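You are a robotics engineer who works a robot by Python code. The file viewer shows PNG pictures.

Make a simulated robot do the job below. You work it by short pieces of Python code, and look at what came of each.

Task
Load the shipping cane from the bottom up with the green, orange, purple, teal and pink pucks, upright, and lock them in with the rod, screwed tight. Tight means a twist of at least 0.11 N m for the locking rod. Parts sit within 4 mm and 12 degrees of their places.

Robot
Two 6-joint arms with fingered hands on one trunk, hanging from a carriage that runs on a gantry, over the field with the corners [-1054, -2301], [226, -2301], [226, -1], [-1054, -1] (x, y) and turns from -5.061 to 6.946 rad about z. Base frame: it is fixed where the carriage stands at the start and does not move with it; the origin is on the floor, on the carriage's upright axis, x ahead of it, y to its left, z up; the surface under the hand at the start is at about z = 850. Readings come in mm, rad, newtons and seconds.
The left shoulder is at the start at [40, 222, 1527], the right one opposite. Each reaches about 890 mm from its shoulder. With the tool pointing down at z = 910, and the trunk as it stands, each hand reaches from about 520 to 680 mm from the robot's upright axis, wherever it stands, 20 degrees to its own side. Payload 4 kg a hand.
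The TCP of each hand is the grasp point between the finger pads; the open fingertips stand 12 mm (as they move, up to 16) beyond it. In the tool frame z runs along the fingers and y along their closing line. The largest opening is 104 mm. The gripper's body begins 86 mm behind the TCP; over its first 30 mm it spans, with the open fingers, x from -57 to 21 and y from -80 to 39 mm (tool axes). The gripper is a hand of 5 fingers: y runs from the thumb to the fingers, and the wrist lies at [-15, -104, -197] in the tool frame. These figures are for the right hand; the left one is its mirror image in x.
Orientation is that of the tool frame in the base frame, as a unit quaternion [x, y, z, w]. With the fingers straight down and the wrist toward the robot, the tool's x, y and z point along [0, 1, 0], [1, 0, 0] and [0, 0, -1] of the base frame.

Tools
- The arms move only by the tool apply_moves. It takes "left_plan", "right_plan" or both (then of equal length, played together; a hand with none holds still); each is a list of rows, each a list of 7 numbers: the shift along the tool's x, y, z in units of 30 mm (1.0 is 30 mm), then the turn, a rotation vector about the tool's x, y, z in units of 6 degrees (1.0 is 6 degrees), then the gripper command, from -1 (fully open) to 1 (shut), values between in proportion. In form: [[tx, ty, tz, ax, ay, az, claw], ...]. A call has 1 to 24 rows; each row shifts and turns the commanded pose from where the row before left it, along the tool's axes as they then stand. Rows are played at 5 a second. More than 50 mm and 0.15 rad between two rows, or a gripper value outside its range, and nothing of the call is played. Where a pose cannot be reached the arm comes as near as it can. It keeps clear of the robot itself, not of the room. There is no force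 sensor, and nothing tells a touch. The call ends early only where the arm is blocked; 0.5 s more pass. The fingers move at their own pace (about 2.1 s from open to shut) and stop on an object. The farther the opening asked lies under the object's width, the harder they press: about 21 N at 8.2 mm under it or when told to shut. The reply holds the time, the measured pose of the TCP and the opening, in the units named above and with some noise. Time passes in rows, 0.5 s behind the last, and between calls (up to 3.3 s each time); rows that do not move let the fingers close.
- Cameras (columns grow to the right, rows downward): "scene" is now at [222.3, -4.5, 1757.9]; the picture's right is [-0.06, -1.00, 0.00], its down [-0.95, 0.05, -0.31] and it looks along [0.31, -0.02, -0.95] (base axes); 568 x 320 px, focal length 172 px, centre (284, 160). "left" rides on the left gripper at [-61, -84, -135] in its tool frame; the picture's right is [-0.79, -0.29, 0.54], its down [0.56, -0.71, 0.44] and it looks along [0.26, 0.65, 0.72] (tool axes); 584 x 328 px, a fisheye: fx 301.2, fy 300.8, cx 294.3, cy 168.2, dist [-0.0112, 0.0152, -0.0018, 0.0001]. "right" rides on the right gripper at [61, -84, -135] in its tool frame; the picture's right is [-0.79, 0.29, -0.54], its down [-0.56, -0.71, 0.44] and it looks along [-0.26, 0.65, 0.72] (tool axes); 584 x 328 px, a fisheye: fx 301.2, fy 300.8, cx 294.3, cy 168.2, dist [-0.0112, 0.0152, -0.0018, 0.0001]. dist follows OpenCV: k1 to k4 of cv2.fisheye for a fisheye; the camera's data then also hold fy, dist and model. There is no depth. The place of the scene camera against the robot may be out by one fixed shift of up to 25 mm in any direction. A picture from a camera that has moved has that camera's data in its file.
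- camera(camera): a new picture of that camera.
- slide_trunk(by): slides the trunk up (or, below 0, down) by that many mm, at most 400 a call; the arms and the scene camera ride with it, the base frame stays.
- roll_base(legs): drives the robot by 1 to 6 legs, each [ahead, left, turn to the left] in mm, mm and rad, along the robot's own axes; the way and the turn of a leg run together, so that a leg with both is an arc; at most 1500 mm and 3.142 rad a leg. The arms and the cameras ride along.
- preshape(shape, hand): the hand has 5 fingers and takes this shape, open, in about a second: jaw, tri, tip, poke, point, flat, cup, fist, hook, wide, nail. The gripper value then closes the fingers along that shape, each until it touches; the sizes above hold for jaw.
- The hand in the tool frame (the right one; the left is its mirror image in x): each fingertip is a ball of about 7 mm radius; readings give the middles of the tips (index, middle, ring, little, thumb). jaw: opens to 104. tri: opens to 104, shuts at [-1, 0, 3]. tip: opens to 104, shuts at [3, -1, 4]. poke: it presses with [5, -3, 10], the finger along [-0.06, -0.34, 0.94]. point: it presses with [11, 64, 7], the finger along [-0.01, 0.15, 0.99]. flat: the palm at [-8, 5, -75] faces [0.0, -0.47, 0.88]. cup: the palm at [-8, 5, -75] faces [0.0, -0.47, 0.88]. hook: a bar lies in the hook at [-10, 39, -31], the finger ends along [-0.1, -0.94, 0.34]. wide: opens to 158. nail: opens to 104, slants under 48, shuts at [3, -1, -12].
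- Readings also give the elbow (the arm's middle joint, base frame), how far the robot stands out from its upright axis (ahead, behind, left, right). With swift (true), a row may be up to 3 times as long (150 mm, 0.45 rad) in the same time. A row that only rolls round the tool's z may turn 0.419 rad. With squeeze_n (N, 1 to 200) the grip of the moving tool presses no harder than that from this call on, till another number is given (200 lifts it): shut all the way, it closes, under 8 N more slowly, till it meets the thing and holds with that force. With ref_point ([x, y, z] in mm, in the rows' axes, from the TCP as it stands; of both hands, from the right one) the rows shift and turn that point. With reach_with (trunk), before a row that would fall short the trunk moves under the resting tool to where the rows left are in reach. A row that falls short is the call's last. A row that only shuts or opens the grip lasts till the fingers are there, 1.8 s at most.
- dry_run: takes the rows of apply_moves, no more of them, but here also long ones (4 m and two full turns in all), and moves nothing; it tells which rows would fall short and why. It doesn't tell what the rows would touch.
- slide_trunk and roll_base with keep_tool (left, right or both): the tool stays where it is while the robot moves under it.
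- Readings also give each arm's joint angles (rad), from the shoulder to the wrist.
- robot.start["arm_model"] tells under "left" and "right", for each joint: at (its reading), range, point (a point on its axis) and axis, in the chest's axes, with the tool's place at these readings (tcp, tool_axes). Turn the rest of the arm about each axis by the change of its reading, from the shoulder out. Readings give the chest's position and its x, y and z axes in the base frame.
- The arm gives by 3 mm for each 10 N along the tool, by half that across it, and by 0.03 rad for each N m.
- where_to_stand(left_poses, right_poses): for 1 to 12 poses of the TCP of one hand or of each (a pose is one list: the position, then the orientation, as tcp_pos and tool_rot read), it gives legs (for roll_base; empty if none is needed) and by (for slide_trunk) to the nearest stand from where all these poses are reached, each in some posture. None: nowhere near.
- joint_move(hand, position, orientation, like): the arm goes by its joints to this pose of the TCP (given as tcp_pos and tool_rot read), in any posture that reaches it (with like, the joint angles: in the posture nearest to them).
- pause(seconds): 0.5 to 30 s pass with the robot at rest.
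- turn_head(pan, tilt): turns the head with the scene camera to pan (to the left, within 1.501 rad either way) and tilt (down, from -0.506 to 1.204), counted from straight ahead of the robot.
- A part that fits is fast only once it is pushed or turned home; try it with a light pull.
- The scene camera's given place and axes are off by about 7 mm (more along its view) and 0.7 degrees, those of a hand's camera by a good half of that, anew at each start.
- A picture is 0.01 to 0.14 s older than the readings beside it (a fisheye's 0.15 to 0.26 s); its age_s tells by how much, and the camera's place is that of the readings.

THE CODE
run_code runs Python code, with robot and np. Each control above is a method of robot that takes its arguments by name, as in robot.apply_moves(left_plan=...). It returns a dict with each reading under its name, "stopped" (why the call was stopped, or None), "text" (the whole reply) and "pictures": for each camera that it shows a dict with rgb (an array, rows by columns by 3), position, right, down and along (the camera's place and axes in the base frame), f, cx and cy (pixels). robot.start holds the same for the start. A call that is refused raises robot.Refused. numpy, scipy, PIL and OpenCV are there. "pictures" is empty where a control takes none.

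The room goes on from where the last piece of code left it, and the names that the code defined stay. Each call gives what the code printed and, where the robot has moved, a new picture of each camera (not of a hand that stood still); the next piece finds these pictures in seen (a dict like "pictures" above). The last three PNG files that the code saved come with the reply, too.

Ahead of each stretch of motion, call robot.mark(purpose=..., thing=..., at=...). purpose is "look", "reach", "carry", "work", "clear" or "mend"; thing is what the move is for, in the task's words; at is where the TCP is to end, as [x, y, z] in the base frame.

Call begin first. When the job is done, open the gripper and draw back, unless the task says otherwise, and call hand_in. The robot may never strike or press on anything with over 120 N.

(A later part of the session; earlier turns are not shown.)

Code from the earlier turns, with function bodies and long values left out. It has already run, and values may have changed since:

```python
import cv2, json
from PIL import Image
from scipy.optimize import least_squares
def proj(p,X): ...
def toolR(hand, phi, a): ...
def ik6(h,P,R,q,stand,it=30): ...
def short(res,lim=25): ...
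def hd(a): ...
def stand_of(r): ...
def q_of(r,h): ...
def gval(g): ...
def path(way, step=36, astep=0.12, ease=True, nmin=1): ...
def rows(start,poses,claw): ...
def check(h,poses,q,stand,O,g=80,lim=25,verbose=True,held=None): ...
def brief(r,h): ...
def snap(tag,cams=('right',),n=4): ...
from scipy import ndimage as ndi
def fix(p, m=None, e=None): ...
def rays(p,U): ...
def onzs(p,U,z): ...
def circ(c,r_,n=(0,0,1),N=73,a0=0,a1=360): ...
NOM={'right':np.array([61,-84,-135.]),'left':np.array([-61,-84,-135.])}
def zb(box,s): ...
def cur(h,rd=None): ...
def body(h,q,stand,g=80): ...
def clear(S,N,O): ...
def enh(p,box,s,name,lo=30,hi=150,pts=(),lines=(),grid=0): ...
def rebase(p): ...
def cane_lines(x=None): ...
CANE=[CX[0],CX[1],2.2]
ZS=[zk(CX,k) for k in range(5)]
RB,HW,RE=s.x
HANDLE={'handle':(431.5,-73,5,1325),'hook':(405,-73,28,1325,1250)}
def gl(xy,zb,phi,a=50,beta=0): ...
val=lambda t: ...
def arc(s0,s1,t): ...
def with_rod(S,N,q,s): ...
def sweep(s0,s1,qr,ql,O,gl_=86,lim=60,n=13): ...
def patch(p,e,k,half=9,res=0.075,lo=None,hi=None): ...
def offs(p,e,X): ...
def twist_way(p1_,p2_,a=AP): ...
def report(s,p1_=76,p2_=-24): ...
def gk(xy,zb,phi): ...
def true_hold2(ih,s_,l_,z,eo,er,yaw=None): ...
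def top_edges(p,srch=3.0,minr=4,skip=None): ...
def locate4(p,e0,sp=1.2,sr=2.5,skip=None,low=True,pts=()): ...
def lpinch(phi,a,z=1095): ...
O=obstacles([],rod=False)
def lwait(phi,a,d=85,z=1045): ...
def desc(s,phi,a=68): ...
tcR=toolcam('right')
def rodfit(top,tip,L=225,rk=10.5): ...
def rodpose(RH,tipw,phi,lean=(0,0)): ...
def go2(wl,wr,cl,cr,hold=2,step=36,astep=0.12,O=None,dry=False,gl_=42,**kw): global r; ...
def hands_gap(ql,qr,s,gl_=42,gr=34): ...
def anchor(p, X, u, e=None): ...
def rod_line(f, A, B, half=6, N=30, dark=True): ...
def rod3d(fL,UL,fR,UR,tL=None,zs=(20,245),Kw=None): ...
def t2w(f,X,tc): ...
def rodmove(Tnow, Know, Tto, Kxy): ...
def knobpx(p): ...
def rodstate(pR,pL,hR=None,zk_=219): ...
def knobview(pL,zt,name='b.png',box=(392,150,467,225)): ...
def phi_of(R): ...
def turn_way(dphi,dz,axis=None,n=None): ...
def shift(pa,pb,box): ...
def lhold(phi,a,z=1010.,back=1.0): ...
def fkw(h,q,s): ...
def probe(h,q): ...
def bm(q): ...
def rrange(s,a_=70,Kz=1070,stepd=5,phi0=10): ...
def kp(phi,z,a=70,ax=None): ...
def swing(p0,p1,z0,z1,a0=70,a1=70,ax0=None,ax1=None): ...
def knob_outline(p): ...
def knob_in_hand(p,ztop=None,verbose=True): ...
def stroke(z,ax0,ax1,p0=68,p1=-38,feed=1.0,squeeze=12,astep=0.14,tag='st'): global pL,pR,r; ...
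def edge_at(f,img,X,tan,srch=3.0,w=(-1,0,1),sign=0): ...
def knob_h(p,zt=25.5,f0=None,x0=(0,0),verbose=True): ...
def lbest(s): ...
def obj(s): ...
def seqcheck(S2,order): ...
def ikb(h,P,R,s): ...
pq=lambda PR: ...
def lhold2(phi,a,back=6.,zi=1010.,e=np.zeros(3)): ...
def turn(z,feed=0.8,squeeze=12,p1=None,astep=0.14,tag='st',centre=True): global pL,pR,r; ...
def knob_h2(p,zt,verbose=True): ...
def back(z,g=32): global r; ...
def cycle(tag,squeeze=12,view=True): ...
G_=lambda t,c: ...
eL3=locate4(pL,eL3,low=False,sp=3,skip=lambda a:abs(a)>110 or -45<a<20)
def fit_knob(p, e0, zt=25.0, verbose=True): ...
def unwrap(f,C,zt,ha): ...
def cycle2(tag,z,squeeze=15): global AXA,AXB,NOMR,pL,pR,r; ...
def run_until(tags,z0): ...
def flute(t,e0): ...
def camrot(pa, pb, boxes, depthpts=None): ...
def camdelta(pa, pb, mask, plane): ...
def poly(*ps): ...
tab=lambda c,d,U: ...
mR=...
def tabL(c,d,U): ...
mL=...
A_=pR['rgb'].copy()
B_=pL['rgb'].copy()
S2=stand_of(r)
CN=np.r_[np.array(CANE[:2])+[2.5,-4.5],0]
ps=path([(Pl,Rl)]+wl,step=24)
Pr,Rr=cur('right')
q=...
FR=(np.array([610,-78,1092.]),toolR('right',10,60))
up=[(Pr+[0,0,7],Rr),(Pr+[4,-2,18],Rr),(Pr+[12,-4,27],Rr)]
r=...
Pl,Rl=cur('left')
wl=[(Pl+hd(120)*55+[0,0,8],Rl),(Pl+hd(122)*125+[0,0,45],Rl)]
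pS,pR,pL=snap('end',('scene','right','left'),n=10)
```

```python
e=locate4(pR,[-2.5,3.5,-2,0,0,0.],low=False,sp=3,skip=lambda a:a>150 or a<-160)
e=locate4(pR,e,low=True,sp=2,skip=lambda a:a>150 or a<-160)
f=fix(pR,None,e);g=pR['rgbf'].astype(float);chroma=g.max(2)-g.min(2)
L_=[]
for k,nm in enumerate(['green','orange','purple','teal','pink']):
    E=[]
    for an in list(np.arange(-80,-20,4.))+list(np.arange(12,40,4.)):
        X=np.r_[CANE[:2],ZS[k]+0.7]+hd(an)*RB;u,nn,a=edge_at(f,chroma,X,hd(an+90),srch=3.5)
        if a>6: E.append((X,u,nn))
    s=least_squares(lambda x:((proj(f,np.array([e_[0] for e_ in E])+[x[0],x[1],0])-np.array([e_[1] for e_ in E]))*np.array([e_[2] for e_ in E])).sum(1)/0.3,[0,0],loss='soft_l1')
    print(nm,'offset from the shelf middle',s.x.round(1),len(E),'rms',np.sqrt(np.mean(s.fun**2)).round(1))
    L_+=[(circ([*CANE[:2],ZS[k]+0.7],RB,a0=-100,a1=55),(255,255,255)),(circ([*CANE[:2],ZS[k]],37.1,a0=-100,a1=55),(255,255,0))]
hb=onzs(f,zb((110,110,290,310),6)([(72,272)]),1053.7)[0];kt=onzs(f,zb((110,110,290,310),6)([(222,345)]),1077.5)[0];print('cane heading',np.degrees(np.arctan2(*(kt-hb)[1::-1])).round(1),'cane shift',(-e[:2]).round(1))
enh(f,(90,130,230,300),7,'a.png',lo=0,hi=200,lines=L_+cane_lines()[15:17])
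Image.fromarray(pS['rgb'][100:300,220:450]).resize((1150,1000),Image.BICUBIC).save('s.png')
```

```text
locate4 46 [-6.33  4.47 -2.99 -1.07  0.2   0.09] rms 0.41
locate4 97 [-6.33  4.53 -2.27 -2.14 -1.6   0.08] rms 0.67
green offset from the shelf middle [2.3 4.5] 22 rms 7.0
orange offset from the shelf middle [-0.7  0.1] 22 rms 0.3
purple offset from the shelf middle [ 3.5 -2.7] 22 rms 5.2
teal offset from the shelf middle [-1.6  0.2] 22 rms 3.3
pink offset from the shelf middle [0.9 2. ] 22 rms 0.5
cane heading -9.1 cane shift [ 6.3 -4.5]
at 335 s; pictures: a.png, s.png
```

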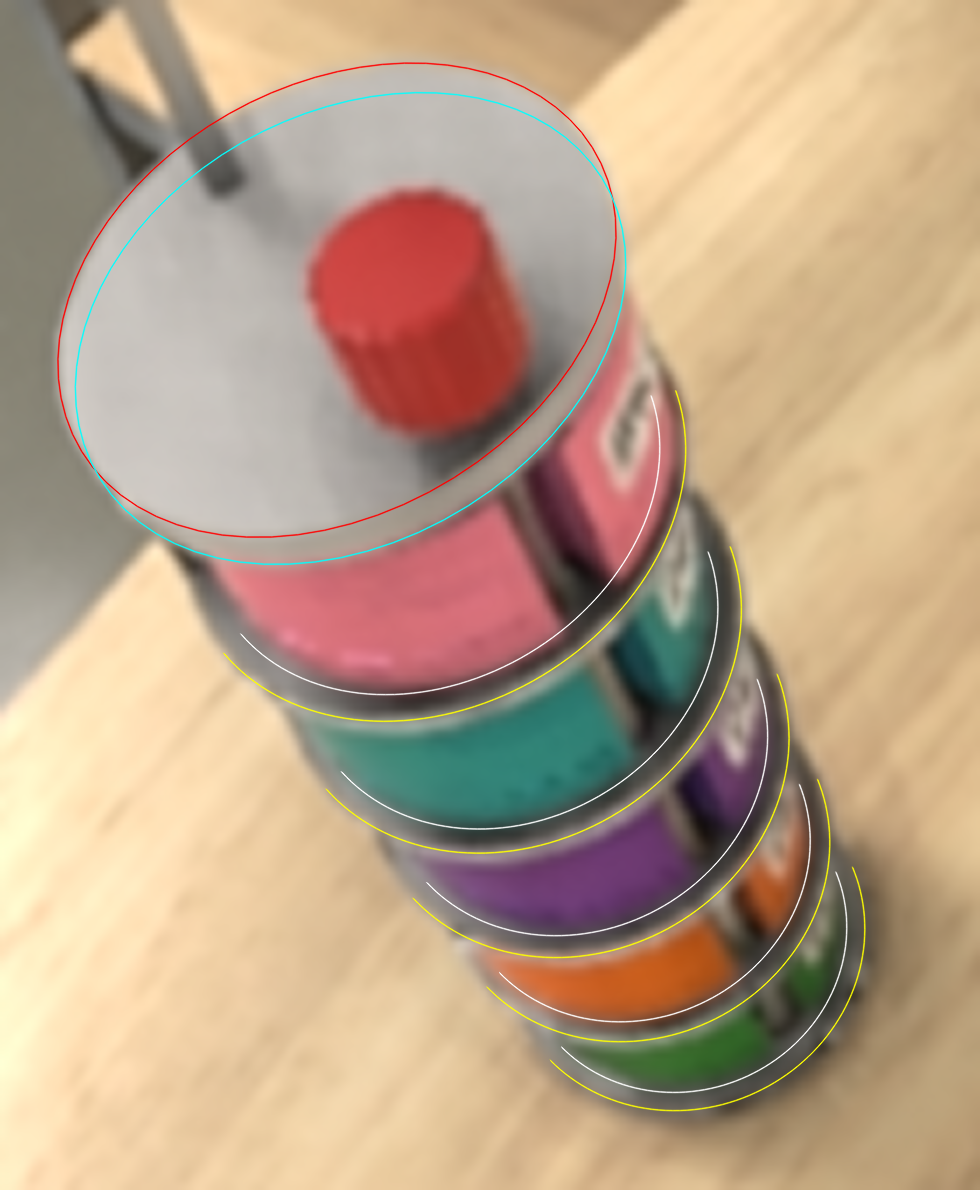

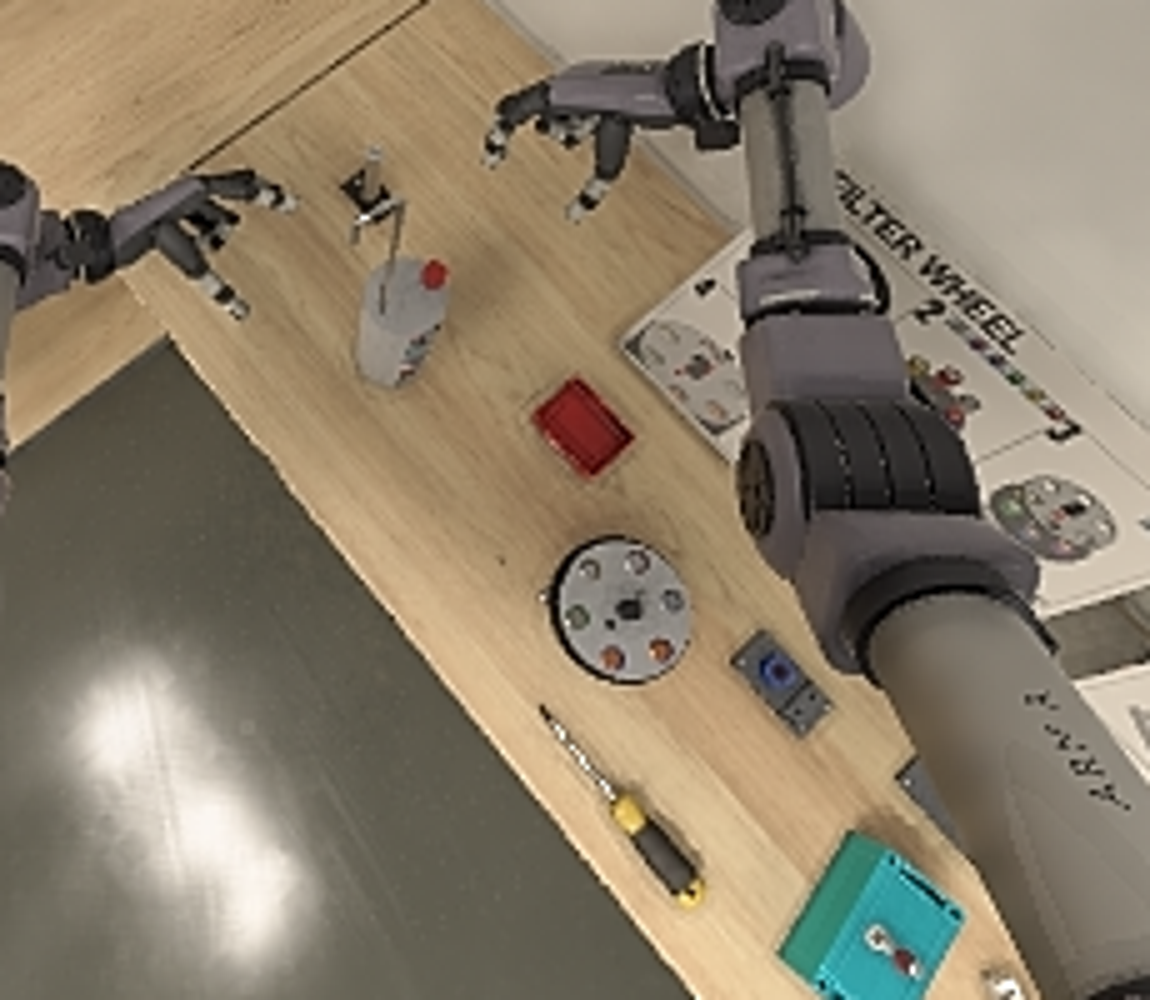

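```python
for k,nm in enumerate(['green','orange','purple','teal','pink']):
    E=[]
    for an in list(np.arange(-88,-24,4.))+list(np.arange(8,36,4.)):
        X=np.r_[CANE[:2],ZS[k]+0.7]+hd(an)*RB;u0,nn,_=edge_at(f,chroma,X,hd(an+90));o=proj(f,X+hd(an))[0]-proj(f,X)[0]
        u,nn,a=edge_at(f,chroma,X,hd(an+90),srch=3.0,sign=-np.sign(nn@o))
        if a>5: E.append((X,u,nn))
    s=least_squares(lambda x:((proj(f,np.array([e_[0] for e_ in E])+[x[0],x[1],0])-np.array([e_[1] for e_ in E]))*np.array([e_[2] for e_ in E])).sum(1)/0.3,[0,0],loss='soft_l1')
    print(nm,'offset',s.x.round(1),'=',np.hypot(*s.x).round(1),'mm',len(E),'rms px',(0.3*np.sqrt(np.mean(s.fun**2))).round(2))
```

```text
green offset [-2.   1.3] = 2.4 mm 23 rms px 0.08
orange offset [-0.7  0.1] = 0.7 mm 23 rms px 0.08
purple offset [-0.9  1.6] = 1.9 mm 23 rms px 0.15
teal offset [-1.6  0.2] = 1.6 mm 23 rms px 0.19
pink offset [1.  2.1] = 2.3 mm 23 rms px 0.17
at 335 s; pictures: none, as the robot has not moved
```

Request:
hand_in()

```text
Handed in.
```

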